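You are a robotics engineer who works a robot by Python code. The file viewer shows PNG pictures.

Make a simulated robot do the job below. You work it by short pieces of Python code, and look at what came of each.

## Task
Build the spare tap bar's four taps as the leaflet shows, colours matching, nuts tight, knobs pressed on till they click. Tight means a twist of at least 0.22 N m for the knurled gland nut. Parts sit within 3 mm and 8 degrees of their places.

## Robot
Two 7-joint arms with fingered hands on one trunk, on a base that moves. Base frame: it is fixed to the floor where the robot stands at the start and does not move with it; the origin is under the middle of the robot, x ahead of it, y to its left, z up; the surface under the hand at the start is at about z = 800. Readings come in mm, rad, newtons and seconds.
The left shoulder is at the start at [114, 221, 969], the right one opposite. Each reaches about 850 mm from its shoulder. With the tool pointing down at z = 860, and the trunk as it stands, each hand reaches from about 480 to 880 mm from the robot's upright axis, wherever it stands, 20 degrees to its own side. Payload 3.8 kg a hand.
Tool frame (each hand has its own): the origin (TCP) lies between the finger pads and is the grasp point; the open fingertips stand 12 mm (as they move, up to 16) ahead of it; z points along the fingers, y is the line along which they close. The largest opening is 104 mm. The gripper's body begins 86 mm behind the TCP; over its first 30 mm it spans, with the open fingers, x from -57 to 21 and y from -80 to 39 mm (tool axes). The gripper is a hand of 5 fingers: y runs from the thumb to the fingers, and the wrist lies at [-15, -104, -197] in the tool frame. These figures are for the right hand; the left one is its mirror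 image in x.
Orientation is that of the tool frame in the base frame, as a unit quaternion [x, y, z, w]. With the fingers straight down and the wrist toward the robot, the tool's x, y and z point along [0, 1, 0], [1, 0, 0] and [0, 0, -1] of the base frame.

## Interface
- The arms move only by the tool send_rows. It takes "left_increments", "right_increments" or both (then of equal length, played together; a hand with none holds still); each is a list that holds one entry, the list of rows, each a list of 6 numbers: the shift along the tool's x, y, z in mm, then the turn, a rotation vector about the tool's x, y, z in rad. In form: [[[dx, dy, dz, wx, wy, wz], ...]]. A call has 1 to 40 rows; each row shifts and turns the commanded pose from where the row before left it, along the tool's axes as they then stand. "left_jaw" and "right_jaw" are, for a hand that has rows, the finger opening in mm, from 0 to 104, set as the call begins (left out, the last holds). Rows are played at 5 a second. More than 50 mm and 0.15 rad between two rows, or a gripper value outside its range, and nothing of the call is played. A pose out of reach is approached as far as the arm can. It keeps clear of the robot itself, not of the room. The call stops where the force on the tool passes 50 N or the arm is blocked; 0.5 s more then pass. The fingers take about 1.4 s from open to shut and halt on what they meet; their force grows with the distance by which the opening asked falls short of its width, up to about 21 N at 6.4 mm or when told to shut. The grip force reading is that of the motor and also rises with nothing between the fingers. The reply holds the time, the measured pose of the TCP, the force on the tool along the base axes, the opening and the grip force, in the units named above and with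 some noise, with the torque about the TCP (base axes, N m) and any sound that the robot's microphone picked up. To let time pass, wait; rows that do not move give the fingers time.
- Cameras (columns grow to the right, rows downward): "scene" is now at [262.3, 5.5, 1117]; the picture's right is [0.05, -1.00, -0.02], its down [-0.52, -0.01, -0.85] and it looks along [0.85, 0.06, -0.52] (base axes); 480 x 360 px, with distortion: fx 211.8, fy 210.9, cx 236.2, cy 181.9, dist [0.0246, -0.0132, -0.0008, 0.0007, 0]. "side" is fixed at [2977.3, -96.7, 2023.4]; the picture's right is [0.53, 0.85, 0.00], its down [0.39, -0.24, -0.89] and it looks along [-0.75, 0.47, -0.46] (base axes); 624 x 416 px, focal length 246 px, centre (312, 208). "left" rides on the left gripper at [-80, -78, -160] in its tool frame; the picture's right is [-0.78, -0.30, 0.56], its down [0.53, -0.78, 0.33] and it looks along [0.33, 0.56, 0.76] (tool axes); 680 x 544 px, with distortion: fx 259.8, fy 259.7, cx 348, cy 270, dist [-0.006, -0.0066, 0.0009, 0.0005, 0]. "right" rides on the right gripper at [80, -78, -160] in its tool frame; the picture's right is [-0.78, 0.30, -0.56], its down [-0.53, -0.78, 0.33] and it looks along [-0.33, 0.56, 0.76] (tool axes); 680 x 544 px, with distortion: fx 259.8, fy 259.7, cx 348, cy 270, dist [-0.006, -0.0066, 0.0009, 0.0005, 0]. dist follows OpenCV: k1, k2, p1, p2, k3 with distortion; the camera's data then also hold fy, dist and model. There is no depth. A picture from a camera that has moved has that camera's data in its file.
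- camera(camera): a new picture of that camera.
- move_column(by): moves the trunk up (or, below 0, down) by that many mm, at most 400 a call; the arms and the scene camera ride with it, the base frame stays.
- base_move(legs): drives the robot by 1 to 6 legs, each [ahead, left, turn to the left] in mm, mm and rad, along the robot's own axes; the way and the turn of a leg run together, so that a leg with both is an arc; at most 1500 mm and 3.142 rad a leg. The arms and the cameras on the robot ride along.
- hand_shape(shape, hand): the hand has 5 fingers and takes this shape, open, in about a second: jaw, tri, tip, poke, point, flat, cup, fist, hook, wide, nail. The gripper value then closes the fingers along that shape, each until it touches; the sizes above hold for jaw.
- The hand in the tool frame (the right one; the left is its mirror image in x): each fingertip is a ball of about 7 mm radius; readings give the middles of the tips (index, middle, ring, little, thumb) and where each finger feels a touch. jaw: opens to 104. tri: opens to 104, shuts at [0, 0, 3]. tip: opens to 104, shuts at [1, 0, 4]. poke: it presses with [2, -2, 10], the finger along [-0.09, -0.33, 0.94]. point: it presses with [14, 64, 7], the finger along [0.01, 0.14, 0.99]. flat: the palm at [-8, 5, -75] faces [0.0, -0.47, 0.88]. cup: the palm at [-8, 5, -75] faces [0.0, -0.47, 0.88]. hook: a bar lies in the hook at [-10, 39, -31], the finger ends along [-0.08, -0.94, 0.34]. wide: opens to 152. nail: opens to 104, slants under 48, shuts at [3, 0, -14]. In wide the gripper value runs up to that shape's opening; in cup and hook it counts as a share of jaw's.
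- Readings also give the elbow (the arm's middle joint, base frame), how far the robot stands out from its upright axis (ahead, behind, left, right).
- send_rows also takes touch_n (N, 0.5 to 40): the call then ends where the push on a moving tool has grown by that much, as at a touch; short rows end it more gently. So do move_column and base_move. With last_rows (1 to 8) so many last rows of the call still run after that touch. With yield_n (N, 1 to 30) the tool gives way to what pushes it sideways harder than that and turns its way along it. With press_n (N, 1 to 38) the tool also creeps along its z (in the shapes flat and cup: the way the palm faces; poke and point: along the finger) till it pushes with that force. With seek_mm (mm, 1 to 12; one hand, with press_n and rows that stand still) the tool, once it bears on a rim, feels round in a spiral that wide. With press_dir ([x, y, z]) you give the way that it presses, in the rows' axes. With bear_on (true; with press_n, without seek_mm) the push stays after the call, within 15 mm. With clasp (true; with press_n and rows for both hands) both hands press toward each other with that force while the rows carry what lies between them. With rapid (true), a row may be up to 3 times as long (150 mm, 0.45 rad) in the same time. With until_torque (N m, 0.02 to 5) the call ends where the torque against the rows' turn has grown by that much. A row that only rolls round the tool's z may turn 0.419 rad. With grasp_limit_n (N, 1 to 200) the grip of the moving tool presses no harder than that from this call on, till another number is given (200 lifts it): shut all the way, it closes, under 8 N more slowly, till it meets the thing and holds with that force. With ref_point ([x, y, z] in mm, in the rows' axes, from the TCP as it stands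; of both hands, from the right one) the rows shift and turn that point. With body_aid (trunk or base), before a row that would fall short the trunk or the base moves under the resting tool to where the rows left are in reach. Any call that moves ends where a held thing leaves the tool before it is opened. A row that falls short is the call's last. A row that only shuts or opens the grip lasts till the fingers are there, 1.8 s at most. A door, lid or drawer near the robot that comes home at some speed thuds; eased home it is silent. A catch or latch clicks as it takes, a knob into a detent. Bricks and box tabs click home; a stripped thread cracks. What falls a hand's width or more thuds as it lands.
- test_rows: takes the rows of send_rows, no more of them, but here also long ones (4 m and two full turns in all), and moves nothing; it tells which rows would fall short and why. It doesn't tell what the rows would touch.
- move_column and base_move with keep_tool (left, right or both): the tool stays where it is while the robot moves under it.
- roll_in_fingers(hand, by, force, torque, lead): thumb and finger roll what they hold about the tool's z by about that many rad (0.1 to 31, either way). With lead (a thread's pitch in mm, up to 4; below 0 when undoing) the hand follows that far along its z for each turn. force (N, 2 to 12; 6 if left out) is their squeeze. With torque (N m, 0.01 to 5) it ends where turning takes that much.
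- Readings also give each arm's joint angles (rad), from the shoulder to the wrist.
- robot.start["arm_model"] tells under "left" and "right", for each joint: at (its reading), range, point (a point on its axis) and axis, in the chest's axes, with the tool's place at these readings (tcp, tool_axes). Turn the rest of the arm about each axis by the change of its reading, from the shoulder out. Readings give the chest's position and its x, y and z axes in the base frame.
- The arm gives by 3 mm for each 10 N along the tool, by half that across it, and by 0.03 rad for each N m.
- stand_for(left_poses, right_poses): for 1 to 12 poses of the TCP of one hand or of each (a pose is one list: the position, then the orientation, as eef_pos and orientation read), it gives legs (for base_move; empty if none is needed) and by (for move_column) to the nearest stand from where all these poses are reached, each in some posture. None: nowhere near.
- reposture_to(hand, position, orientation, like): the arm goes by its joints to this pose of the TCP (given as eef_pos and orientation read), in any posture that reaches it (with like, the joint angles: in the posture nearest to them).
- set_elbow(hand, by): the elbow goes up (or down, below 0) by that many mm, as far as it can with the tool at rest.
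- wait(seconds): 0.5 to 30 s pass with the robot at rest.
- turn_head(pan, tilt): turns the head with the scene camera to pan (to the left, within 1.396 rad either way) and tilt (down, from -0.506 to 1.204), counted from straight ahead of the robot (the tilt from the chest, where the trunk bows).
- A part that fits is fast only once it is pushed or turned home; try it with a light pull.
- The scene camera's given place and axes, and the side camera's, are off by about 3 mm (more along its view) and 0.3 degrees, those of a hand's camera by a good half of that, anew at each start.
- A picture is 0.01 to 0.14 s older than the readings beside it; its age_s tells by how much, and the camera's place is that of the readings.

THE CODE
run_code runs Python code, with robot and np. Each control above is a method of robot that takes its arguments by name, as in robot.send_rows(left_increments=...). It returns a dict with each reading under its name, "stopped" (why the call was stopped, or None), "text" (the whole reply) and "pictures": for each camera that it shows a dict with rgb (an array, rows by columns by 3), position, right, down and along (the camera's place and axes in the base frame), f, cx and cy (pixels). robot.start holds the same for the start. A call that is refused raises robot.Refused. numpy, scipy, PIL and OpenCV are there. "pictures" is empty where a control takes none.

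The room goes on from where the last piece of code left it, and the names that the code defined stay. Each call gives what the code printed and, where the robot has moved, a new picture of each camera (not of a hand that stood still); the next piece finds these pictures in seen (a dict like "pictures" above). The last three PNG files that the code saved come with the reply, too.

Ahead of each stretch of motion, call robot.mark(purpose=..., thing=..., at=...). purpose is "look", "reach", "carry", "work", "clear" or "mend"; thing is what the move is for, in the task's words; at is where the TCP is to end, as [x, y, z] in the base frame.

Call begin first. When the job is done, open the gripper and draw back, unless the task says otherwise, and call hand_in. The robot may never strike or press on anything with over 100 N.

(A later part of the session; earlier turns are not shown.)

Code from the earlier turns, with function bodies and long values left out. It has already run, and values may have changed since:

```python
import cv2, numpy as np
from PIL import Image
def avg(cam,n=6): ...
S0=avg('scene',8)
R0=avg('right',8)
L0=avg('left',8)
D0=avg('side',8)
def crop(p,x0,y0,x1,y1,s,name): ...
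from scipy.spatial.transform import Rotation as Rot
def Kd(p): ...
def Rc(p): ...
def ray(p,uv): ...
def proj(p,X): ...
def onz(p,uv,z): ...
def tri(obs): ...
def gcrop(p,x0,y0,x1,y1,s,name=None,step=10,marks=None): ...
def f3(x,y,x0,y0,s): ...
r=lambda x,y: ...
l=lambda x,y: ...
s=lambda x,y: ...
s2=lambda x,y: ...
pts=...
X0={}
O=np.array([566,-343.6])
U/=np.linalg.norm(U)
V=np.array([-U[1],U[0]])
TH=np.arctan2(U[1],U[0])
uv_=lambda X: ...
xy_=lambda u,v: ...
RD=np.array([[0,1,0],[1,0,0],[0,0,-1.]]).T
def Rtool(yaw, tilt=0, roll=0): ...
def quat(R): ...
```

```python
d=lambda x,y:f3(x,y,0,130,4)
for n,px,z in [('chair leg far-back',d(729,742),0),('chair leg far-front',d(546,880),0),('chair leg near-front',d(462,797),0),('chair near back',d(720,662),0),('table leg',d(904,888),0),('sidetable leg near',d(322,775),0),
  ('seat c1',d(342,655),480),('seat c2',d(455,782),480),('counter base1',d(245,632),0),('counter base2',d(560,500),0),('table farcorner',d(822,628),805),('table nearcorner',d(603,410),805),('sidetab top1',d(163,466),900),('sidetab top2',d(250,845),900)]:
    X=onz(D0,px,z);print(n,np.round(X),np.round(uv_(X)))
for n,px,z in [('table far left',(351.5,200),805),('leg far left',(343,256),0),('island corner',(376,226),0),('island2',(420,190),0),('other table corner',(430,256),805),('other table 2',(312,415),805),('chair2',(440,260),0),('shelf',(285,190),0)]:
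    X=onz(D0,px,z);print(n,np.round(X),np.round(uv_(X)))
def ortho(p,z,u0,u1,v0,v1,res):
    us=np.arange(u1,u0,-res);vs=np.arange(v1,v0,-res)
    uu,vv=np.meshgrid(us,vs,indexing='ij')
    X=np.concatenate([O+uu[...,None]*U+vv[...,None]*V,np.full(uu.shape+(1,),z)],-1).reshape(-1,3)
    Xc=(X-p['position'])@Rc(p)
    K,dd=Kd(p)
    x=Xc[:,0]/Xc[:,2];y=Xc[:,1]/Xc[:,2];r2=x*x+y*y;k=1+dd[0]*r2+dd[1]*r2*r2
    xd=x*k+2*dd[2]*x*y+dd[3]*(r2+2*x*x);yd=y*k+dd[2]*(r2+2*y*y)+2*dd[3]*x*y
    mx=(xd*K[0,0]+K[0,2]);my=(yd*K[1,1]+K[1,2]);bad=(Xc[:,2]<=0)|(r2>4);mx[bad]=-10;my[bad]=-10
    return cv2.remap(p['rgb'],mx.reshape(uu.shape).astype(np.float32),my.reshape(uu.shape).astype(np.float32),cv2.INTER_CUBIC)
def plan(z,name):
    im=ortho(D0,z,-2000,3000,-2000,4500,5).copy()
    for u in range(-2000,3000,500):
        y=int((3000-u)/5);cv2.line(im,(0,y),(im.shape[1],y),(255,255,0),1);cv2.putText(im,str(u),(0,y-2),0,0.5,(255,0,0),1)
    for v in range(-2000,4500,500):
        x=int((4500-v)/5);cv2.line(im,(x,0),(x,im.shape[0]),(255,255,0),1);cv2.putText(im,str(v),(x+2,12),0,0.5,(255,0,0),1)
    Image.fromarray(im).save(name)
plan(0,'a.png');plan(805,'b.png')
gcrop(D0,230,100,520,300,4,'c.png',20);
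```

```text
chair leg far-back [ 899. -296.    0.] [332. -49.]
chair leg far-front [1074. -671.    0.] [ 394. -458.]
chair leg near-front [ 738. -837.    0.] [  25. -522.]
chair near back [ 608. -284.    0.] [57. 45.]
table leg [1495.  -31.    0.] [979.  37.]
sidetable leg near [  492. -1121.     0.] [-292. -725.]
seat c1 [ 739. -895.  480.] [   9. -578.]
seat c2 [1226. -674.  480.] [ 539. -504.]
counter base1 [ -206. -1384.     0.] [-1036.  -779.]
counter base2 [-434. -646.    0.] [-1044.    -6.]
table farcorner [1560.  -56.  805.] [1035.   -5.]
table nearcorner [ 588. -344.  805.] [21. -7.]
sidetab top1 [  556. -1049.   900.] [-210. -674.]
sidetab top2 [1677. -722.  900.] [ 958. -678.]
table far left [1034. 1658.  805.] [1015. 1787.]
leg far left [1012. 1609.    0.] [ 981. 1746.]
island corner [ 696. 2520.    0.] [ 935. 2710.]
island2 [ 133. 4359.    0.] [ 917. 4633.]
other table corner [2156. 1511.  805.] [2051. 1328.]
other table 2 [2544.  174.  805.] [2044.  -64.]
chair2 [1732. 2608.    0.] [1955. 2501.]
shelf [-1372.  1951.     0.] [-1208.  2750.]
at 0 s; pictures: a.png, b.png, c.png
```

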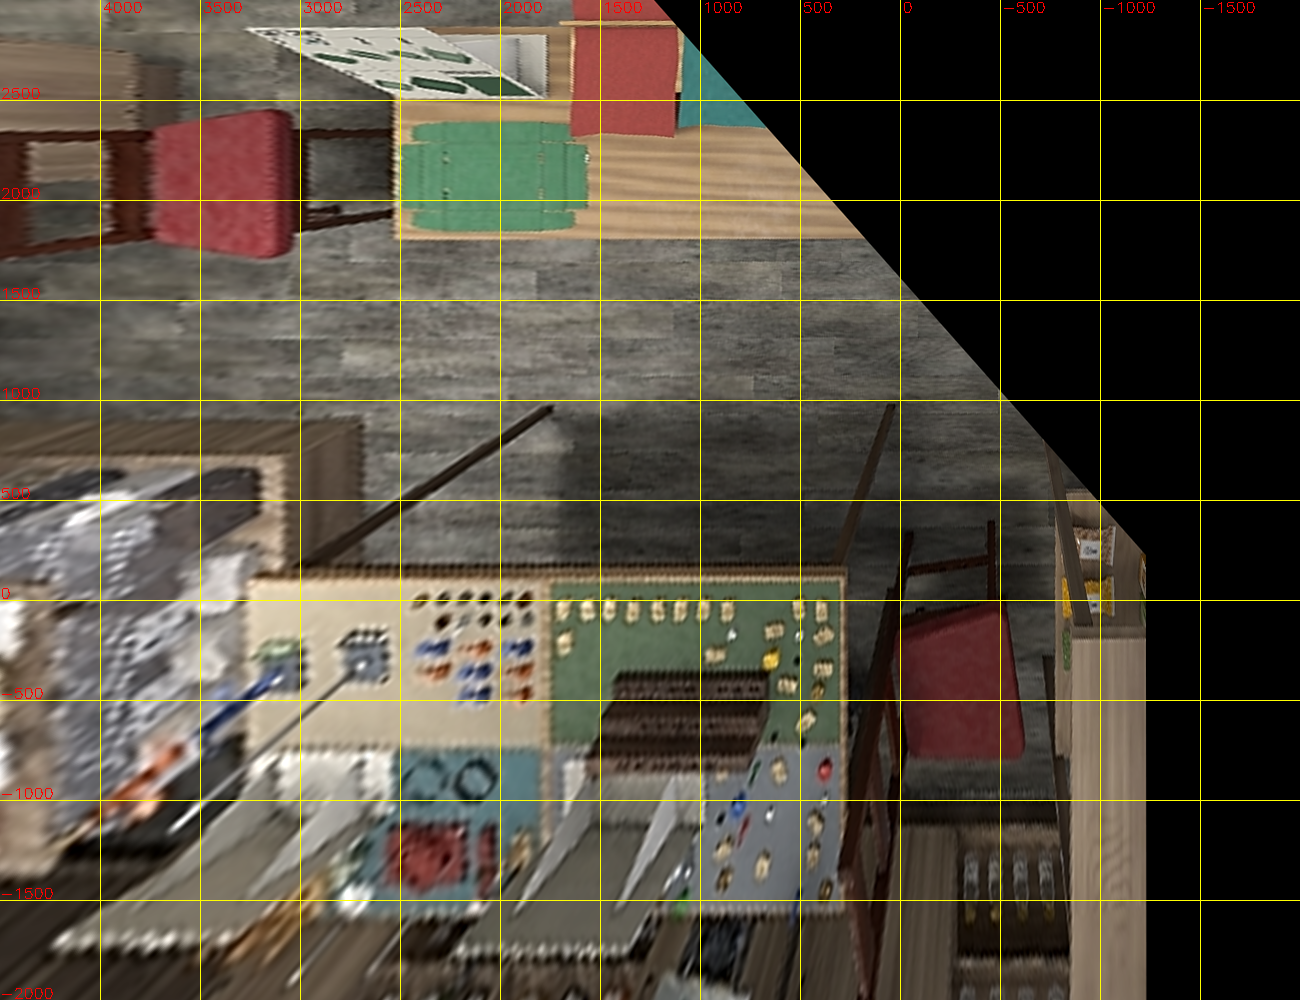

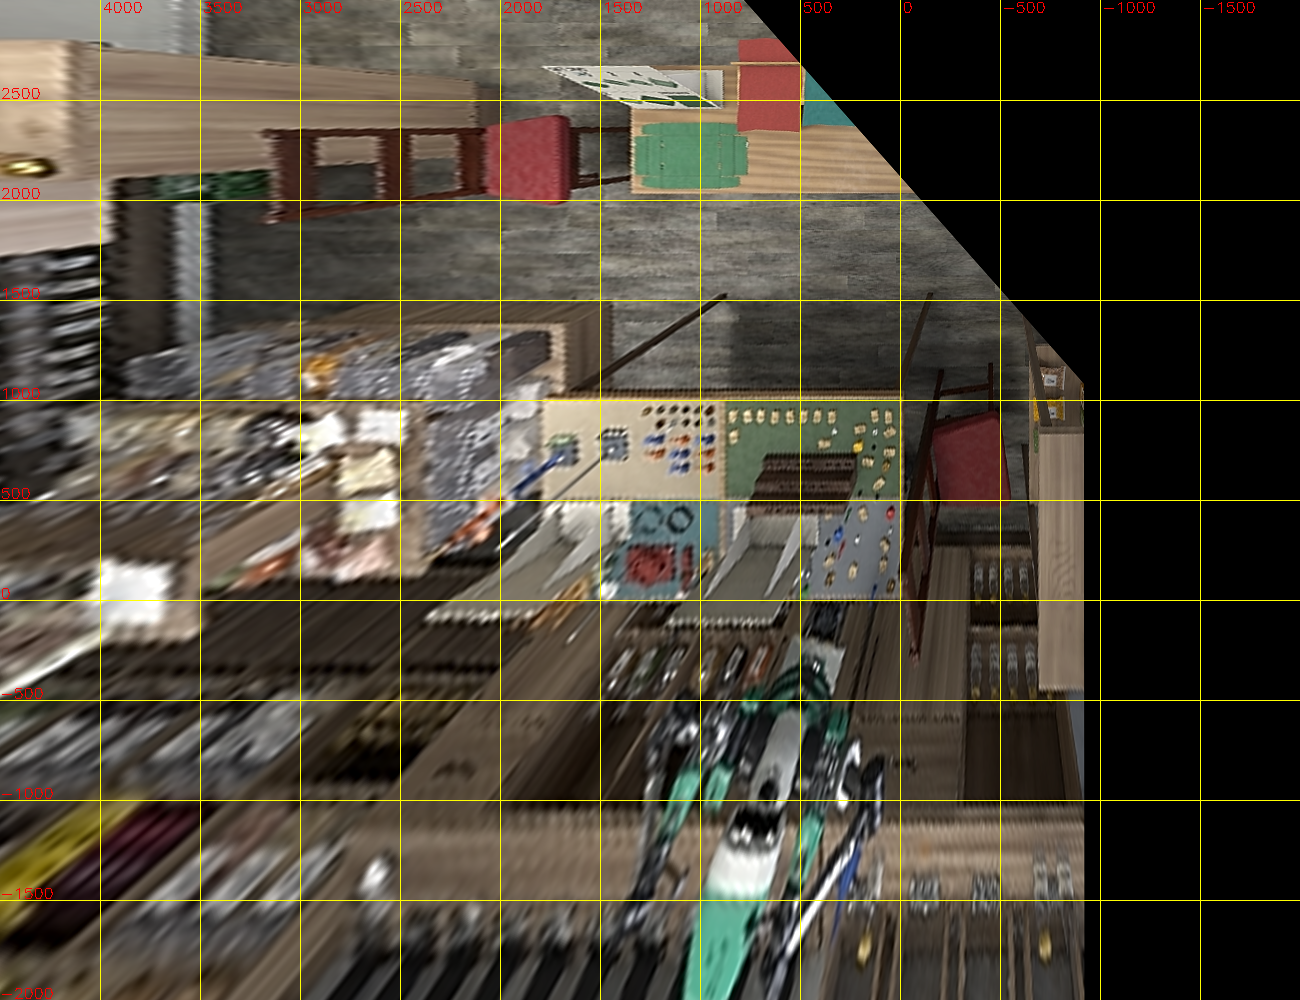

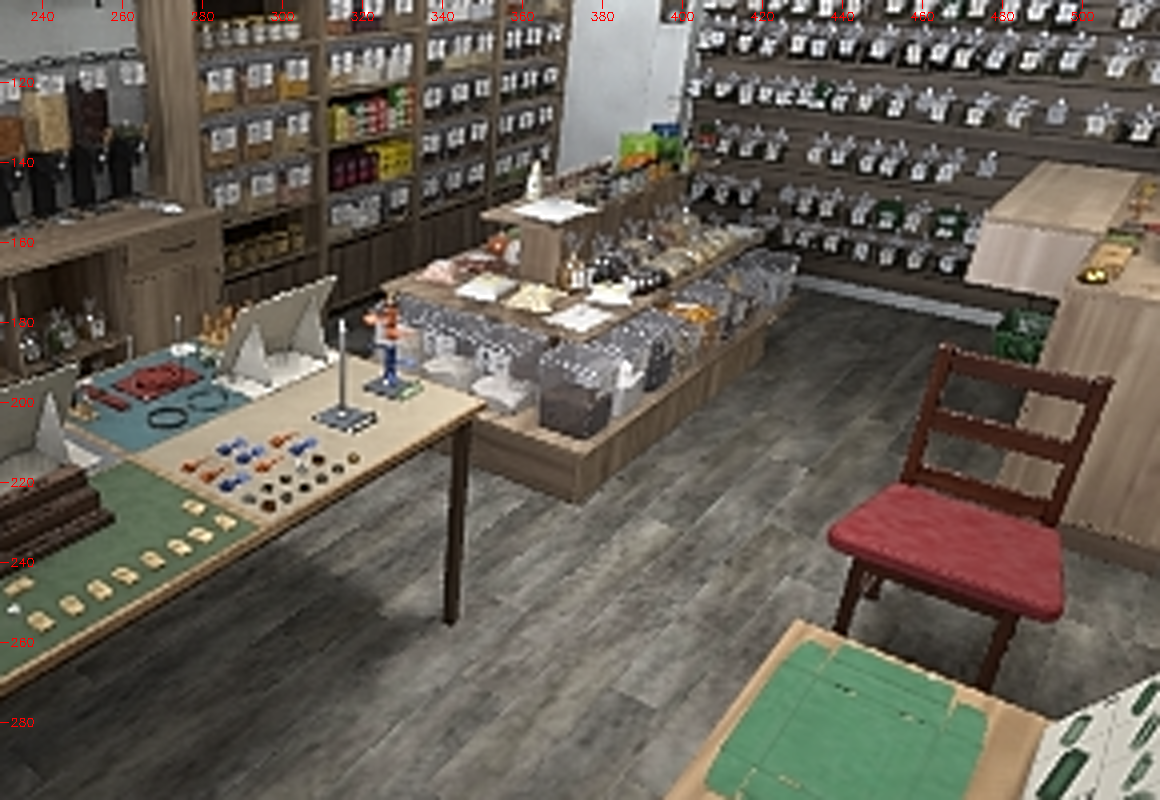

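```python
import time
AM=robot.start['arm_model']
ST=robot.start
def fk_chest(hand,q,full=False):
    m=AM[hand];R=np.eye(3);t=np.zeros(3);pts=[];axs=[]
    for i in range(7):
        a=np.array(m['axis'][i]);a=a/np.linalg.norm(a);p=np.array(m['point'][i])
        pts.append(R@p+t);axs.append(R@a)
        Ri=Rot.from_rotvec(a*(q[i]-m['at'][i])).as_matrix()
        t=R@(p-Ri@p)+t;R=R@Ri
    T=R@np.array(m['tcp'])+t;A=R@np.array(m['tool_axes']).T
    return (T,A,np.array(pts),np.array(axs)) if full else (T,A)
def chest_of(st): return np.array(st['chest position']),np.array(st['chest axes']).T
cp,cR=chest_of(ST)
print(ST['chest axes'])
for h in ('left','right'):
    T,A,pp,ax=fk_chest(h,ST[h+'_joint angles'],True);print(cp+cR@T,ST[h+'_eef_pos'],np.round(cR@A,3),np.round(cp+pp@cR.T))
print(robot.test_rows(right_increments=[[[0,100,200,0,0,0]]])['text'])
print(robot.test_rows(right_increments=[[[0,500,290,0,0,0]]]))
```

```text
[[0.9295, 0.0, -0.3689], [0.0, 1.0, 0.0], [0.3689, 0.0, 0.9295]]
[ 482.71917077  252.48418124 1083.96706917] [482.8, 251.4, 1084.3] [[ 0.     1.    -0.001]
 [ 1.    -0.     0.002]
 [ 0.002 -0.001 -1.   ]] [[ 114.  153.  969.]
 [ 114.  222.  969.]
 [ 159.  296.  981.]
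 [ 277.  458. 1033.]
 [ 322.  410. 1120.]
 [ 379.  267. 1281.]
 [ 412.  267. 1237.]]
[ 523.07070223 -168.7713957  1112.31101406] [523.0, -168.7, 1112.5] [[ 0.001  1.    -0.001]
 [ 1.    -0.001  0.001]
 [ 0.001 -0.001 -1.   ]] [[ 114. -151.  969.]
 [ 114. -220.  969.]
 [ 175. -278.  994.]
 [ 328. -393. 1073.]
 [ 371. -338. 1156.]
 [ 419. -184. 1310.]
 [ 452. -184. 1266.]]
every row is in reach
right fingertips at the last pose, as now bent (base frame): [[681.0, -163.0, 910.0], [682.0, -180.0, 909.0], [682.0, -197.0, 913.0], [680.0, -212.0, 932.0], [564.0, -169.0, 911.0]]
{'stopped': None, 'text': 'right hand would fall short: row 1 (row 1: joint 7 at its end (1 is at the shoulder); short by 237.0 mm and 0.0 rad; no clear posture reaches the last pose from here; it does with the base 300.0 mm ahead and 0.0 to the left; with body_aid the robot looks for a place from which the rows are in reach)\nright fingertips at the last pose, as now bent (base frame): [[1081.0, -163.0, 819.0], [1082.0, -180.0, 818.0], [1082.0, -197.0, 822.0], [1080.0, -212.0, 841.0], [964.0, -169.0, 820.0]]', 'right hand would fall short': 'row 1 (row 1: joint 7 at its end (1 is at the shoulder); short by 237.0 mm and 0.0 rad; no clear posture reaches the last pose from here; it does with the base 300.0 mm ahead and 0.0 to the left; with body_aid the robot looks for a place from which the rows are in reach)', 'right fingertips at the last pose, as now bent (base frame)': [[1081.0, -163.0, 819.0], [1082.0, -180.0, 818.0], [1082.0, -197.0, 822.0], [1080.0, -212.0, 841.0], [964.0, -169.0, 820.0]], 'pictures': {}}
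at 0 s; pictures: scene, side
```

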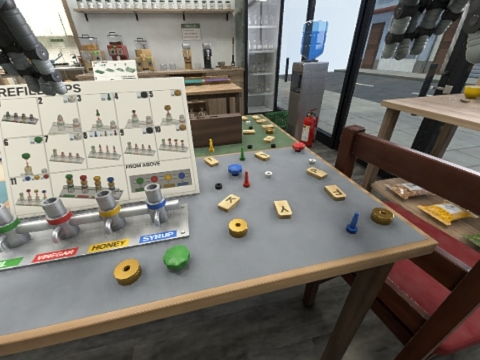

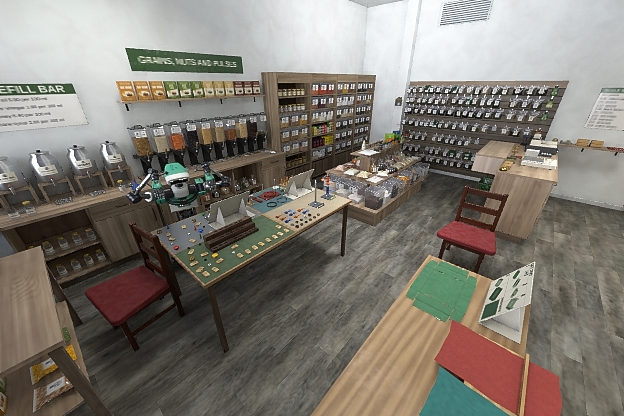

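```python
def rv(a,th):
    K=np.array([[0,-a[2],a[1]],[a[2],0,-a[0]],[-a[1],a[0],0]]);return np.eye(3)+np.sin(th)*K+(1-np.cos(th))*K@K
MOD={h:dict(ax=[np.array(a)/np.linalg.norm(a) for a in AM[h]['axis']],pt=[np.array(p) for p in AM[h]['point']],at=np.array(AM[h]['at']),tcp=np.array(AM[h]['tcp']),A=np.array(AM[h]['tool_axes']).T,lo=np.array(AM[h]['range'])[:,0],hi=np.array(AM[h]['range'])[:,1]) for h in ('left','right')}
def fkc(hand,q):
    m=MOD[hand];R=np.eye(3);t=np.zeros(3);pts=[];axs=[]
    for i in range(7):
        a=m['ax'][i];p=m['pt'][i]
        pts.append(R@p+t);axs.append(R@a)
        Ri=rv(a,q[i]-m['at'][i]);t=R@(p-Ri@p)+t;R=R@Ri
    return R@m['tcp']+t,R@m['A'],np.array(pts),np.array(axs)
def logR(R):
    c=np.clip((np.trace(R)-1)/2,-1,1);th=np.arccos(c)
    w=np.array([R[2,1]-R[1,2],R[0,2]-R[2,0],R[1,0]-R[0,1]])/2
    if th<1e-6: return w
    if th>3.1: return Rot.from_matrix(R).as_rotvec()
    return w*th/np.sin(th)
def ik(hand,P,R,chest,q0,it=80,margin=0.03):
    cp,cR=chest;m=MOD[hand];Pc=cR.T@(np.array(P)-cp);Rc_=cR.T@R
    q=np.clip(np.array(q0,float),m['lo']+margin,m['hi']-margin)
    for i in range(it):
        T,A,pp,ax=fkc(hand,q)
        e=np.r_[Pc-T,200*logR(Rc_@A.T)]
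        if np.linalg.norm(e)<0.2:break
        J=np.r_[np.cross(ax,T-pp).T,200*ax.T]
        free=np.ones(7,bool)
        for _ in range(3):
            Jf=J*free;dq=Jf.T@np.linalg.solve(Jf@Jf.T+100*np.eye(6),e)
            bad=((q<=m['lo']+margin+1e-6)&(dq<0))|((q>=m['hi']-margin-1e-6)&(dq>0))
            if not (bad&free).any():break
            free&=~bad
        dq*=min(1,0.3/(np.abs(dq).max()+1e-9))
        q=np.clip(q+dq,m['lo']+margin,m['hi']-margin)
    return q,np.linalg.norm(e),cp+pp@cR.T
CH0=(np.array([80.6,0.9,983.7]),chest_of(ST)[1])
def chest_at(u,v,hd,rel=CH0):
    Rz=Rot.from_euler('z',TH+hd).as_matrix()
    return np.r_[xy_(u,v),0]+Rz@rel[0],Rz@rel[1]
PU={k:uv_(X) for k,X in X0.items()}
PU['tapG']=np.array([198,782.]);PU['tapR']=np.array([198,692.]);PU['tapY']=np.array([198,602.])
def table(hand,stand,keys,yaws=np.radians(np.arange(-90,91,15))):
    ch=chest_at(*stand)
    print(hand,stand,'yaw rel table',np.round(np.degrees(yaws)).astype(int))
    for k in keys:
        z=900 if k.startswith('tap') else 815
        s=''
        for y in yaws:
            q,e,pp=ik(hand,np.r_[xy_(*PU[k]),z],Rtool(TH+y),ch,ST[hand+'_joint angles'])
            s+=' %4s'%('%d'%(pp[3][2]) if e<1 else '.')
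        print('%10s'%k,s)
keys=['tapG','tapR','tapY','tapB','nutA','knobG','nutB','nutC','stemB_top','seatA','seatB','packA','stemR_top','knobB','stemG_top','knobR','stemY_top','packB','packC','nutD']
t0=time.time()
table('right',(-260,480,0),keys)
table('left',(-260,480,0),keys)
print(time.time()-t0)
```

```text
right (-260, 480, 0) yaw rel table [-90 -75 -60 -45 -30 -15   0  15  30  45  60  75  90]
      tapG     .    .    .    .    .    .    .    . 1037 1019 1006  995    .
      tapR     .    .    .    .    . 1052 1044 1036 1022 1006  990  977    .
      tapY     . 1131 1121 1106 1082 1048 1034 1022 1006  988  971  958    .
      tapB  1151 1144 1130 1112 1081 1040 1016 1002  984  968  953    .    .
      nutA  1122 1113 1102 1088 1069 1045 1009  999  980  956  933  913  899
     knobG  1135 1123 1109 1090 1066    .    .    .    .    .    .    .    .
      nutB  1117 1099 1078    .    .    .    .    .    .    .    .    .    .
      nutC     .    .    .    .    .    .    .    .    .    .    .    .    .
 stemB_top     .    .    .    .    .    .    .    .    .    .    .    .    .
     seatA  1045 1011  965  954  951  949  949  948    .    .    .    .    .
     seatB   979  958  956  956  957  958  958    .    .    .    .    .    .
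     packA  1069 1050 1027  988  958  951  942  934  928  922    .    .    .
 stemR_top  1066 1045 1009  961  953  948  944  941  939    .    .    .    .
     knobB  1045 1023  989  959  953  946  939  934  929    .    .    .    .
 stemG_top  1002  970  965  959  953  946  940  935    .    .    .    .    .
     knobR   971  964  959  954  950  947  972    .    .    .    .    .    .
 stemY_top     .    .    .  989  975  967  961  958    .    .    .    .    .
     packB     .    .  981  970  962  956  952    .    .    .    .    .    .
     packC     .  986  971  963  956  952  950    .    .    .    .    .    .
      nutD     .    .    .    .    .    .    .    .    .    .    .    .    .
left (-260, 480, 0) yaw rel table [-90 -75 -60 -45 -30 -15   0  15  30  45  60  75  90]
      tapG   963  975  985  992  995  994  989  983  979  994 1050 1090    .
      tapR   947  956  965  971  973  973  973  976  996 1054 1095 1124 1145
      tapY   933  940  946  953  960  969  979  990 1049 1090 1120 1142 1157
      tapB   932  938  946  957  971  986  999 1029 1073 1109 1130 1146 1155
      nutA     .    .    .    .    .    .    .    .    .    . 1155    .    .
     knobG   899    .    .    .    .    .    . 1044 1071 1092 1163    .    .
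      nutB   910  923  939  958  977  991 1001 1027 1053 1070 1081 1107    .
      nutC     .    .    .    .    .    .    .    .    .    .    .    .    .
 stemB_top  1019    .    .    .    .    .    .    .    .    .    .    .    .
     seatA   965  954  956  963  971  979    .    .    .    .    .    .    .
     seatB     .    .    .    .    .    .    .    .    .    .    .    .    .
     packA   918  920  925  934  946  958  969  976  986 1014 1029    .    .
 stemR_top   930  931  938  949  961  972  981  986  994    .    .    .    .
     knobB   946  940  941  947  957  966  975  981  992    .    .    .    .
 stemG_top     .    .    .    .    .    .    .    .    .    .    .    .    .
     knobR     .    .    .    .    .    .    .    .    .    .    .    .    .
 stemY_top     .    .    .    .    .    .    .    .    .    .    .    .    .
     packB     .    .    .    .    .    .    .    .    .    .    .    .    .
     packC     .    .    .    .    .    .    .    .    .    .    .    .    .
      nutD     .    .    .    .    .    .    .    .    .    .    .    .    .
21.30526876449585
at 0 s; pictures: none, as the robot has not moved
```

```python
def Rt2(yaw,side):  # lean about the pinch line (tool y)
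    return Rtool(yaw)@Rot.from_euler('y',side).as_matrix()
print(np.round(Rt2(0,0.5),2))
for k in ['nutD','packD','knobY','seatC','seatD']:
    X=X0[k].copy();X[2]=815
    for yaw,side in ((0,0),(-30,0.5),(-45,0.7),(-60,0.9),(-75,1.1)):
        r_=robot.stand_for(right_poses=[list(X)+quat(Rt2(TH+np.radians(yaw),side))])
        lg=r_['legs']
        print(k,yaw,side,lg,r_['by'],None if not lg else np.round(uv_(np.array(lg[0][:2]))))
```

```text
[[ 0.    1.    0.  ]
 [ 0.88  0.    0.48]
 [ 0.48  0.   -0.88]]
nutD 0 0 None None None
nutD -30 0.5 [[300.0, -75.0, 0.0], [0.0, 0.0, 1.571]] 100.0 [-179.  333.]
nutD -45 0.7 [[300.0, -75.0, 0.0], [0.0, 0.0, 0.262]] 0.0 [-179.  333.]
nutD -60 0.9 [[300.0, -75.0, 0.0], [0.0, 0.0, 0.262]] 0.0 [-179.  333.]
nutD -75 1.1 [[225.0, -75.0, 0.0], [0.0, 0.0, 1.047]] 0.0 [-251.  354.]
packD 0 0 None None None
packD -30 0.5 None None None
packD -45 0.7 [[300.0, -75.0, 0.0], [0.0, 0.0, 1.571]] 100.0 [-179.  333.]
packD -60 0.9 [[225.0, 0.0, 0.0], [0.0, 0.0, 1.047]] 0.0 [-230.  426.]
packD -75 1.1 [[225.0, 0.0, 0.0], [0.0, 0.0, 1.047]] 0.0 [-230.  426.]
knobY 0 0 None None None
knobY -30 0.5 None None None
knobY -45 0.7 None None None
knobY -60 0.9 [[300.0, -75.0, 0.0], [0.0, 0.0, 1.571]] 100.0 [-179.  333.]
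knobY -75 1.1 [[300.0, -75.0, 0.0], [0.0, 0.0, 1.571]] 100.0 [-179.  333.]
seatC 0 0 None None None
seatC -30 0.5 None None None
seatC -45 0.7 None None None
seatC -60 0.9 None None None
seatC -75 1.1 None None None
seatD 0 0 None None None
seatD -30 0.5 None None None
seatD -45 0.7 None None None
seatD -60 0.9 None None None
seatD -75 1.1 None None None
at 0 s; pictures: scene, side
```

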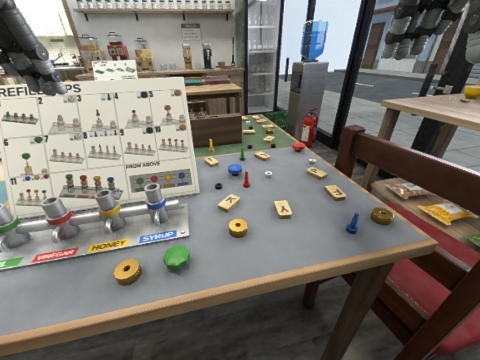

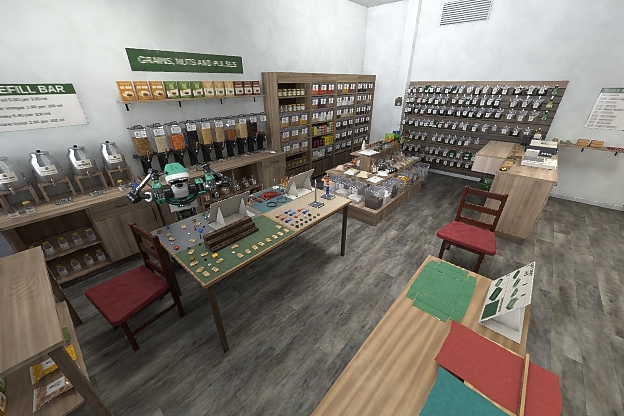

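```python
for u,v,yaw in ((-500,1800,90),(-500,2600,90),(600,700,0),(650,700,0),(700,700,0),(750,700,0),(600,1200,0),(700,1200,0)):
    r_=robot.stand_for(right_poses=[list(xy_(u,v))+[1000]+quat(Rtool(TH+np.radians(yaw)))])
    lg=r_['legs'];print(u,v,lg,r_['by'],None if not lg else np.round(uv_(np.array(lg[0][:2]))))
def tile(items,name,half=22,s=8,cols=4):
    ims=[]
    for p,c in items:
        x0=int(round(c[0]))-half;y0=int(round(c[1]))-half
        pad=cv2.copyMakeBorder(p['rgb'],200,200,200,200,cv2.BORDER_CONSTANT)
        im=cv2.resize(pad[y0+200:y0+200+2*half,x0+200:x0+200+2*half],None,fx=s,fy=s,interpolation=cv2.INTER_CUBIC)
        ims.append(im)
    while len(ims)%cols: ims.append(ims[0]*0)
    Image.fromarray(np.vstack([np.hstack(ims[i:i+cols]) for i in range(0,len(ims),cols)])).save(name)
tile([(L0,proj(L0,X0[k])) for k in ['seatA','packA','stemR_top','nutB','knobG','knobB','tapB','tapY']]+[(R0,proj(R0,X0[k])) for k in ['seatA','packA','stemR_top','nutB']]+[(S0,proj(S0,X0[k])) for k in ['seatA','stemB_top','tapR','nutA']],'a.png')
gcrop(L0,480,380,680,544,5,'b.png');gcrop(R0,0,400,220,544,5,'c.png');
```

```text
-500 1800 [[-225.0, 1050.0, 0.0]] 0.0 [-364. 1561.]
-500 2600 None None None
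600 700 [[225.0, 150.0, 0.0], [0.0, 0.0, 1.571]] 100.0 [-187.  570.]
650 700 [[225.0, 150.0, 0.0], [0.0, 0.0, 1.571]] 100.0 [-187.  570.]
700 700 [[225.0, 150.0, 0.0], [0.0, 0.0, 1.571]] 100.0 [-187.  570.]
750 700 None None None
600 1200 [[75.0, 600.0, 0.0], [0.0, 0.0, 1.571]] 100.0 [-204. 1044.]
700 1200 [[75.0, 675.0, 0.0], [0.0, 0.0, 1.571]] 100.0 [-182. 1116.]
at 0 s; pictures: scene, side, a.png, b.png, c.png
```

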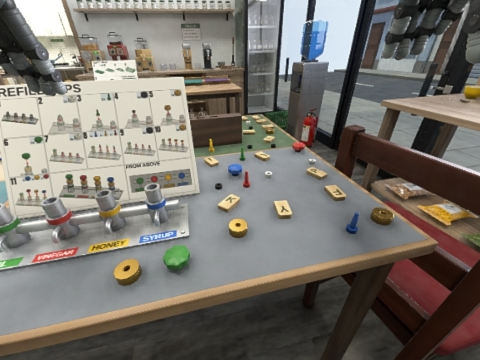

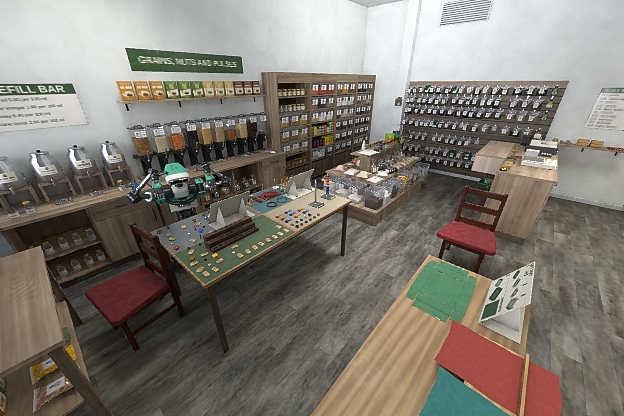

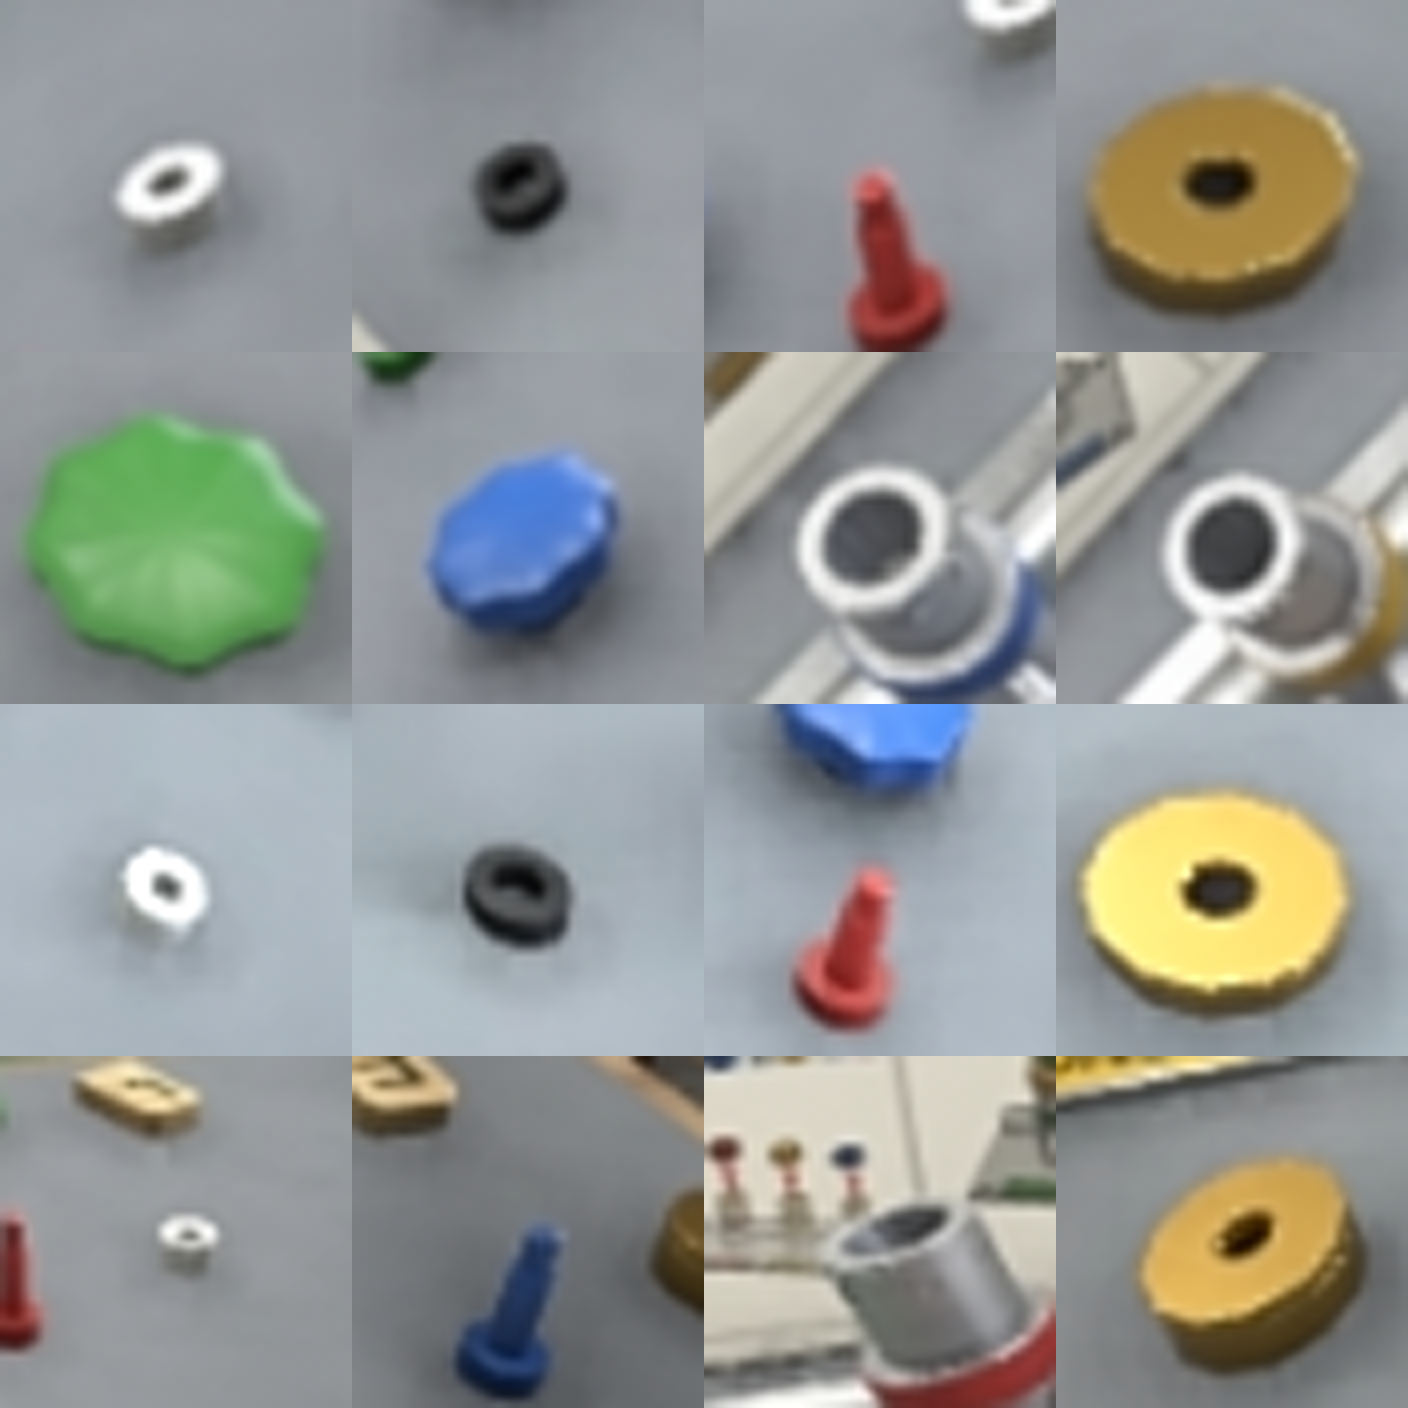

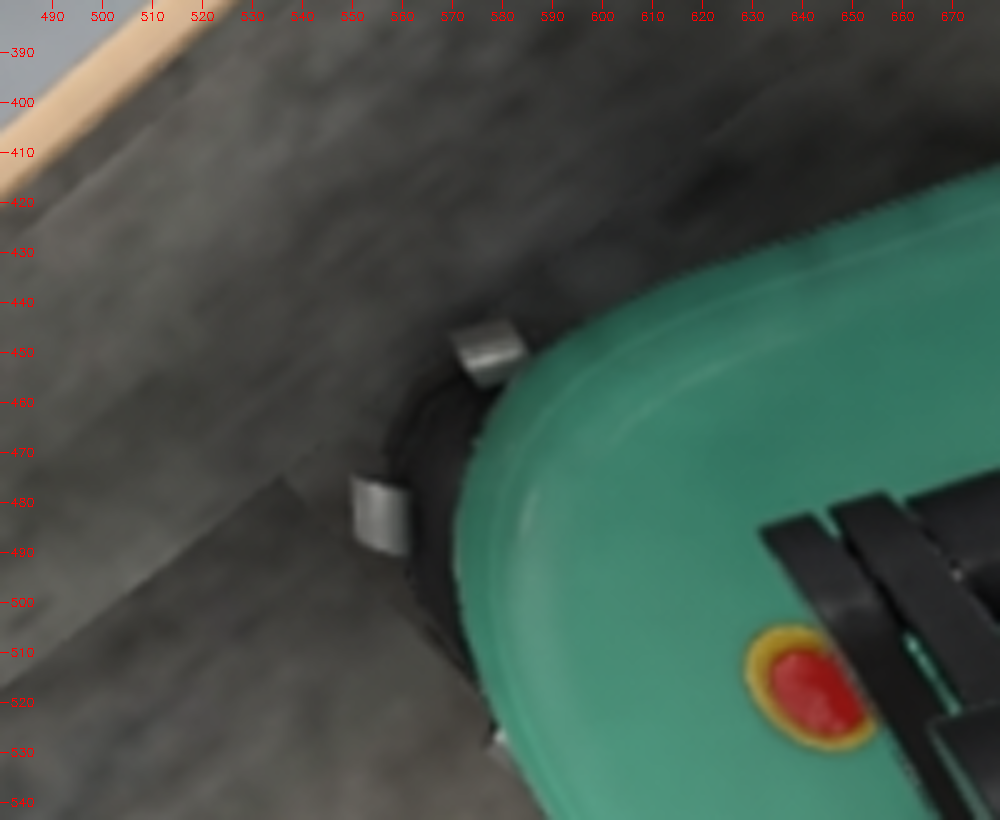

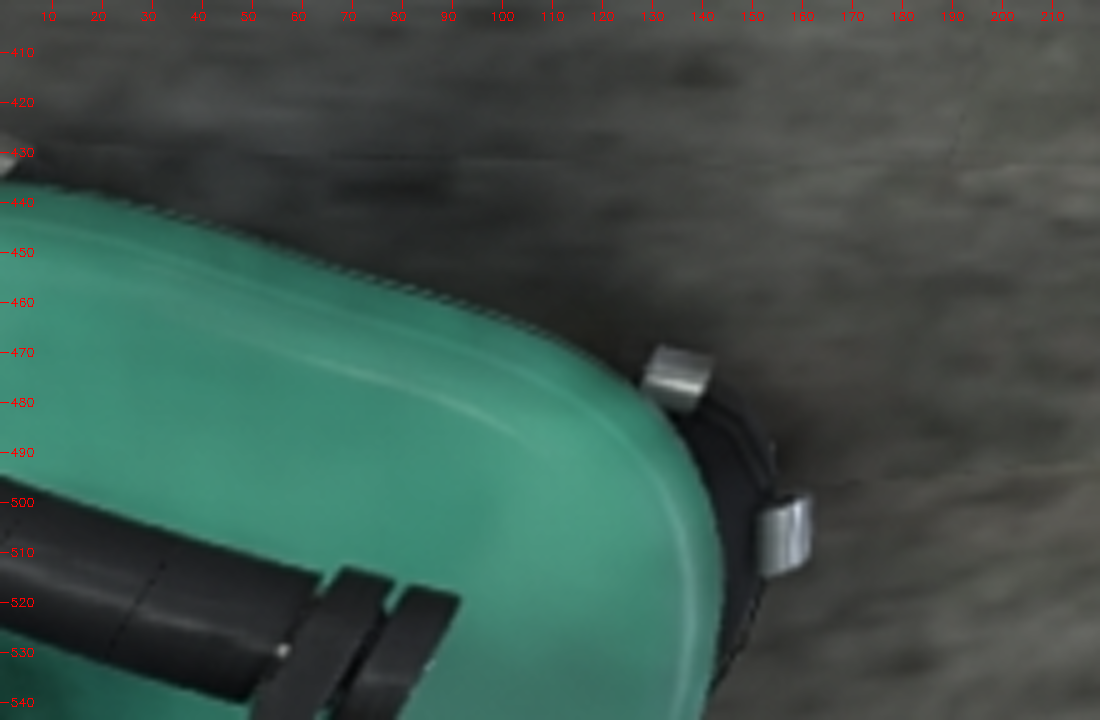

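```python
import pickle,os
STATE=dict(ST)
LOG=[]
def upd(r):
    for k,v in r.items():
        if k not in('pictures',): STATE[k]=v
    LOG.append({k:v for k,v in r.items() if k!='pictures'})
    return r
def pose(h,st=None):
    st=st or STATE
    return np.array(st[h+'_eef_pos'],float),Rot.from_quat(st[h+'_orientation']).as_matrix()
def rows_from(poses,P,R):
    rows=[]
    for P1,R1 in poses:
        rows.append(list(R.T@(P1-P))+list(Rot.from_matrix(R.T@R1).as_rotvec()));P,R=P1,R1
    return [[float(x) for x in r] for r in rows]
def W(u,v,z): return np.r_[xy_(u,v),z]
def RY(deg): return Rtool(TH+np.radians(deg))
def emu(hand,stand,wps):
    # poses as they would be from another stand, moved into the present stand
    x,y,hd=STATE['robot x, y, heading']
    Rz=Rot.from_euler('z',hd-(TH+stand[2])).as_matrix();b=W(stand[0],stand[1],0)
    ps=[(np.array([x,y,0])+Rz@(P-b),Rz@R) for P,R in wps]
    r=robot.test_rows(**{hand+'_increments':[rows_from(ps,*pose(hand))]})
    return r['text'].split('\n')[0][:420]
for stand in ((-330,480,0),(-300,500,0),(-350,450,0.15)):
    print(stand)
    for k,z,ys in (('seatA',815,(0,)),('stemG_top',840,(-15,0)),('packA',815,(0,)),('tapG',900,(30,45,60)),('nutB',818,(-60,-30,30,60)),('nutA',818,(0,45,75)),('knobG',822,(0,45,75))):
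        for y in ys:
            print(' ',k,y,emu('right',stand,[(W(*PU[k],z+150),RY(y)),(W(*PU[k],z),RY(y))])[:200])
```

```text
(-330, 480, 0)
  seatA 0 every row is in reach
  stemG_top -15 every row is in reach
  stemG_top 0 every row is in reach
  packA 0 every row is in reach
  tapG 30 right hand would fall short: row 1, 2 (row 1: the arm would meet the robot's body; short by 46.0 mm and 0.052 rad; the last pose is in reach with the trunk moved by 50.0 mm; with body_aid the robot lo
  tapG 45 right hand would fall short: row 1, 2 (row 1: joint 2 at its end (1 is at the shoulder); short by 34.0 mm and 0.052 rad; the last pose is in reach with the trunk moved by 50.0 mm; with body_aid the ro
  tapG 60 right hand would fall short: row 1, 2 (row 1: the arm would meet the robot's body; short by 32.0 mm and 0.07 rad; another posture of the arm reaches the last pose; with body_aid the robot looks for a 
  nutB -60 every row is in reach
  nutB -30 every row is in reach
  nutB 30 every row is in reach
  nutB 60 right hand would fall short: row 2 (row 2: joint 7 at its end (1 is at the shoulder); short by 100.0 mm and 0.017 rad; another posture of the arm reaches the last pose; with body_aid the robot looks f
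  nutA 0 right hand would fall short: row 1, 2 (row 1: the arm would meet the robot's body; short by 46.0 mm and 0.0 rad; another posture of the arm reaches the last pose; with body_aid the robot looks for a p
  nutA 45 every row is in reach
  nutA 75 every row is in reach
  knobG 0 right hand would fall short: row 1, 2 (row 1: the arm would meet the robot's body; short by 34.0 mm and 0.0 rad; another posture of the arm reaches the last pose; with body_aid the robot looks for a p
  knobG 45 every row is in reach
  knobG 75 every row is in reach
(-300, 500, 0)
  seatA 0 every row is in reach
  stemG_top -15 every row is in reach
  stemG_top 0 every row is in reach
  packA 0 every row is in reach
  tapG 30 right hand would fall short: row 1, 2 (row 1: the arm would meet the other arm; short by 31.0 mm and 0.035 rad; the last pose is in reach with the trunk moved by -50.0 mm; with body_aid the robot look
  tapG 45 right hand would fall short: row 1, 2 (row 1: the arm would meet the other arm; short by 11.0 mm and 0.017 rad; another posture of the arm reaches the last pose; with body_aid the robot looks for a pl
  tapG 60 right hand would fall short: row 2 (row 2: the arm would meet the other arm; short by 131.0 mm and 0.0 rad; another posture of the arm reaches the last pose; with body_aid the robot looks for a place 
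  nutB -60 every row is in reach
  nutB -30 right hand would fall short: row 2 (row 2: joint 4 at its end (1 is at the shoulder); short by 45.0 mm and 0.0 rad; the last pose is in reach with the trunk moved by 50.0 mm; with body_aid the robot l
  nutB 30 right hand would fall short: row 2 (row 2: joint 4 at its end (1 is at the shoulder); short by 76.0 mm and 0.0 rad; the last pose is in reach with the trunk moved by 100.0 mm; with body_aid the robot 
  nutB 60 right hand would fall short: row 2 (row 2: joint 7 at its end (1 is at the shoulder); short by 87.0 mm and 0.017 rad; another posture of the arm reaches the last pose; with body_aid the robot looks fo
  nutA 0 right hand would fall short: row 1, 2 (row 1: the arm would meet the robot's body; short by 77.0 mm and 0.0 rad; another posture of the arm reaches the last pose; with body_aid the robot looks for a p
  nutA 45 right hand would fall short: row 1, 2 (row 1: the arm would meet the robot's body; short by 36.0 mm and 0.087 rad; another posture of the arm reaches the last pose; with body_aid the robot looks for a
  nutA 75 every row is in reach
  knobG 0 right hand would fall short: row 1, 2 (row 1: the arm would meet the robot's body; short by 61.0 mm and 0.0 rad; the last pose is in reach with the trunk moved by 100.0 mm; with body_aid the robot loo
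  knobG 45 right hand would fall short: row 1, 2 (row 1: the arm would meet the robot's body; short by 4.0 mm and 0.017 rad; the last pose is in reach with the trunk moved by 100.0 mm; with body_aid the robot lo
  knobG 75 every row is in reach
(-350, 450, 0.15)
  seatA 0 every row is in reach
  stemG_top -15 every row is in reach
  stemG_top 0 every row is in reach
  packA 0 every row is in reach
  tapG 30 right hand would fall short: row 1, 2 (row 1: the arm would meet the robot's body; short by 36.0 mm and 0.035 rad; another posture of the arm reaches the last pose; with body_aid the robot looks for a
  tapG 45 right hand would fall short: row 1 (row 1: the arm would meet the robot's body; short by 16.0 mm and 0.017 rad; another posture of the arm reaches the last pose; with body_aid the robot looks for a pl
  tapG 60 right hand would fall short: row 1 (row 1: joint 7 at its end (1 is at the shoulder); short by 21.0 mm and 0.052 rad; another posture of the arm reaches the last pose; with body_aid the robot looks fo
  nutB -60 every row is in reach
  nutB -30 every row is in reach
  nutB 30 right hand would fall short: row 2 (row 2: joint 4 at its end (1 is at the shoulder); short by 25.0 mm and 0.0 rad; the last pose is in reach with the trunk moved by 50.0 mm; with body_aid the robot l
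  nutB 60 right hand would fall short: row 2 (row 2: joint 7 at its end (1 is at the shoulder); short by 55.0 mm and 0.017 rad; another posture of the arm reaches the last pose; with body_aid the robot looks fo
  nutA 0 every row is in reach
  nutA 45 every row is in reach
  nutA 75 every row is in reach
  knobG 0 right hand would fall short: row 1, 2 (row 1: the arm would meet the robot's body; short by 14.0 mm and 0.017 rad; another posture of the arm reaches the last pose; with body_aid the robot looks for a
  knobG 45 every row is in reach
  knobG 75 every row is in reach
at 0 s; pictures: scene, side
```

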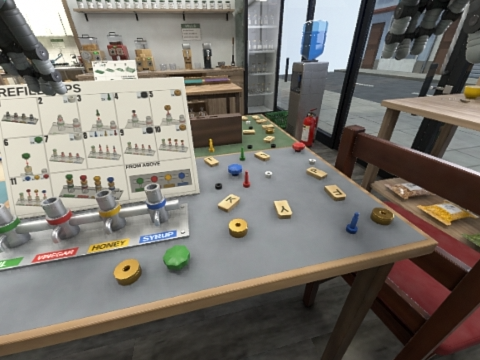

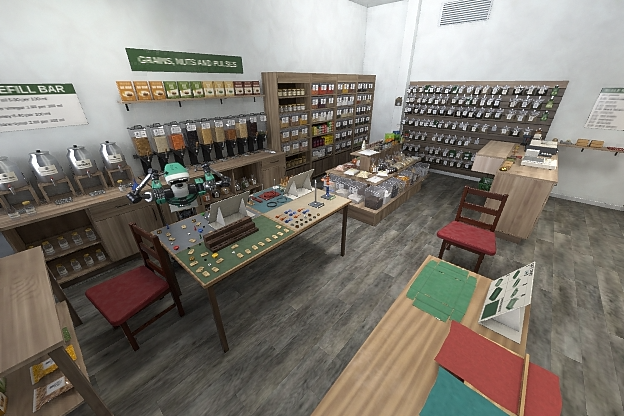

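```python
for stand in ((-330,520,0.35),(-330,480,0.45),(-350,450,0.6)):
    print(stand)
    for k,z,ys in (('seatA',815,(0,)),('stemG_top',840,(-15,0)),('packA',815,(0,15)),('tapG',900,(15,30,45,60)),('tapB',900,(15,30,45)),('nutB',818,(-30,0,30)),('nutA',818,(0,45,75)),('knobG',822,(0,45,75))):
        for y in ys:
            print(' ',k,y,emu('right',stand,[(W(*PU[k],960),RY(y)),(W(*PU[k],z),RY(y))])[:170].replace('right hand would fall short',''))
```

```text
(-330, 520, 0.35)
  seatA 0 every row is in reach
  stemG_top -15 every row is in reach
  stemG_top 0 every row is in reach
  packA 0 every row is in reach
  packA 15 every row is in reach
  tapG 15 every row is in reach
  tapG 30 every row is in reach
  tapG 45 every row is in reach
  tapG 60 every row is in reach
  tapB 15 every row is in reach
  tapB 30 every row is in reach
  tapB 45 every row is in reach
  nutB -30 : row 1, 2 (row 1: joint 1, 6 at its end (1 is at the shoulder); short by 67.0 mm and 0.209 rad; the last pose is in reach with the trunk moved
  nutB 0 : row 1, 2 (row 1: joint 4 at its end (1 is at the shoulder); short by 7.0 mm and 0.017 rad; the last pose is in reach with the trunk moved by 
  nutB 30 : row 2 (row 2: joint 4 at its end (1 is at the shoulder); short by 116.0 mm and 0.0 rad; the last pose is in reach with the trunk moved by 150
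  nutA 0 : row 1, 2 (row 1: the arm would meet the robot's body; short by 37.0 mm and 0.052 rad; the last pose is in reach with the trunk moved by 100.0
  nutA 45 : row 2 (row 2: joint 4 at its end (1 is at the shoulder); short by 118.0 mm and 0.0 rad; the last pose is in reach with the trunk moved by 150
  nutA 75 : row 2 (row 2: joint 4 at its end (1 is at the shoulder); short by 66.0 mm and 0.0 rad; the last pose is in reach with the trunk moved by 100.
  knobG 0 : row 1, 2 (row 1: joint 4 at its end (1 is at the shoulder); short by 12.0 mm and 0.017 rad; the last pose is in reach with the trunk moved by
  knobG 45 : row 1, 2 (row 1: joint 4 at its end (1 is at the shoulder); short by 10.0 mm and 0.017 rad; the last pose is in reach with the trunk moved by
  knobG 75 : row 2 (row 2: joint 4, 7 at its end (1 is at the shoulder); short by 97.0 mm and 0.0 rad; the last pose is in reach with the trunk moved by 1
(-330, 480, 0.45)
  seatA 0 every row is in reach
  stemG_top -15 every row is in reach
  stemG_top 0 every row is in reach
  packA 0 every row is in reach
  packA 15 every row is in reach
  tapG 15 every row is in reach
  tapG 30 every row is in reach
  tapG 45 every row is in reach
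  tapG 60 every row is in reach
  tapB 15 every row is in reach
  tapB 30 every row is in reach
  tapB 45 every row is in reach
  nutB -30 : row 1, 2 (row 1: joint 1, 6 at its end (1 is at the shoulder); short by 92.0 mm and 0.332 rad; the last pose is in reach with the trunk moved
  nutB 0 : row 1, 2 (row 1: joint 4 at its end (1 is at the shoulder); short by 21.0 mm and 0.035 rad; the last pose is in reach with the trunk moved by
  nutB 30 : row 2 (row 2: joint 4 at its end (1 is at the shoulder); short by 138.0 mm and 0.0 rad; the last pose is in reach with the trunk moved by 150
  nutA 0 : row 1, 2 (row 1: the arm would meet the robot's body; short by 35.0 mm and 0.07 rad; the last pose is in reach with the trunk moved by 100.0 
  nutA 45 : row 2 (row 2: joint 4 at its end (1 is at the shoulder); short by 116.0 mm and 0.0 rad; the last pose is in reach with the trunk moved by 150
  nutA 75 : row 2 (row 2: joint 4 at its end (1 is at the shoulder); short by 72.0 mm and 0.0 rad; the last pose is in reach with the trunk moved by 100.
  knobG 0 : row 1, 2 (row 1: joint 4, 6 at its end (1 is at the shoulder); short by 9.0 mm and 0.017 rad; the last pose is in reach with the trunk moved 
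  knobG 45 : row 1, 2 (row 1: joint 4 at its end (1 is at the shoulder); short by 15.0 mm and 0.017 rad; the last pose is in reach with the trunk moved by
  knobG 75 : row 2 (row 2: joint 4 at its end (1 is at the shoulder); short by 116.0 mm and 0.0 rad; the last pose is in reach with the trunk moved by 150
(-350, 450, 0.6)
  seatA 0 every row is in reach
  stemG_top -15 every row is in reach
  stemG_top 0 every row is in reach
  packA 0 every row is in reach
  packA 15 every row is in reach
  tapG 15 every row is in reach
  tapG 30 every row is in reach
  tapG 45 every row is in reach
  tapG 60 every row is in reach
  tapB 15 every row is in reach
  tapB 30 every row is in reach
  tapB 45 every row is in reach
  nutB -30 : row 1, 2 (row 1: joint 1, 6 at its end (1 is at the shoulder); short by 134.0 mm and 0.489 rad; the last pose is in reach with the trunk move
  nutB 0 : row 1, 2 (row 1: joint 1, 6 at its end (1 is at the shoulder); short by 63.0 mm and 0.122 rad; the last pose is in reach with the trunk moved
  nutB 30 : row 2 (row 2: joint 4 at its end (1 is at the shoulder); short by 138.0 mm and 0.0 rad; the last pose is in reach with the trunk moved by 150
  nutA 0 : row 1, 2 (row 1: the arm would meet the robot's body; short by 6.0 mm and 0.017 rad; the last pose is in reach with the trunk moved by 100.0 
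  nutA 45 : row 2 (row 2: joint 4 at its end (1 is at the shoulder); short by 117.0 mm and 0.0 rad; the last pose is in reach with the trunk moved by 150
  nutA 75 : row 2 (row 2: joint 4 at its end (1 is at the shoulder); short by 77.0 mm and 0.0 rad; the last pose is in reach with the trunk moved by 100.
  knobG 0 : row 1, 2 (row 1: joint 4, 6 at its end (1 is at the shoulder); short by 10.0 mm and 0.017 rad; the last pose is in reach with the trunk moved
  knobG 45 : row 1, 2 (row 1: joint 4 at its end (1 is at the shoulder); short by 16.0 mm and 0.017 rad; the last pose is in reach with the trunk moved by
  knobG 75 : row 2 (row 2: joint 4 at its end (1 is at the shoulder); short by 116.0 mm and 0.0 rad; the last pose is in reach with the trunk moved by 150
at 0 s; pictures: scene, side
```

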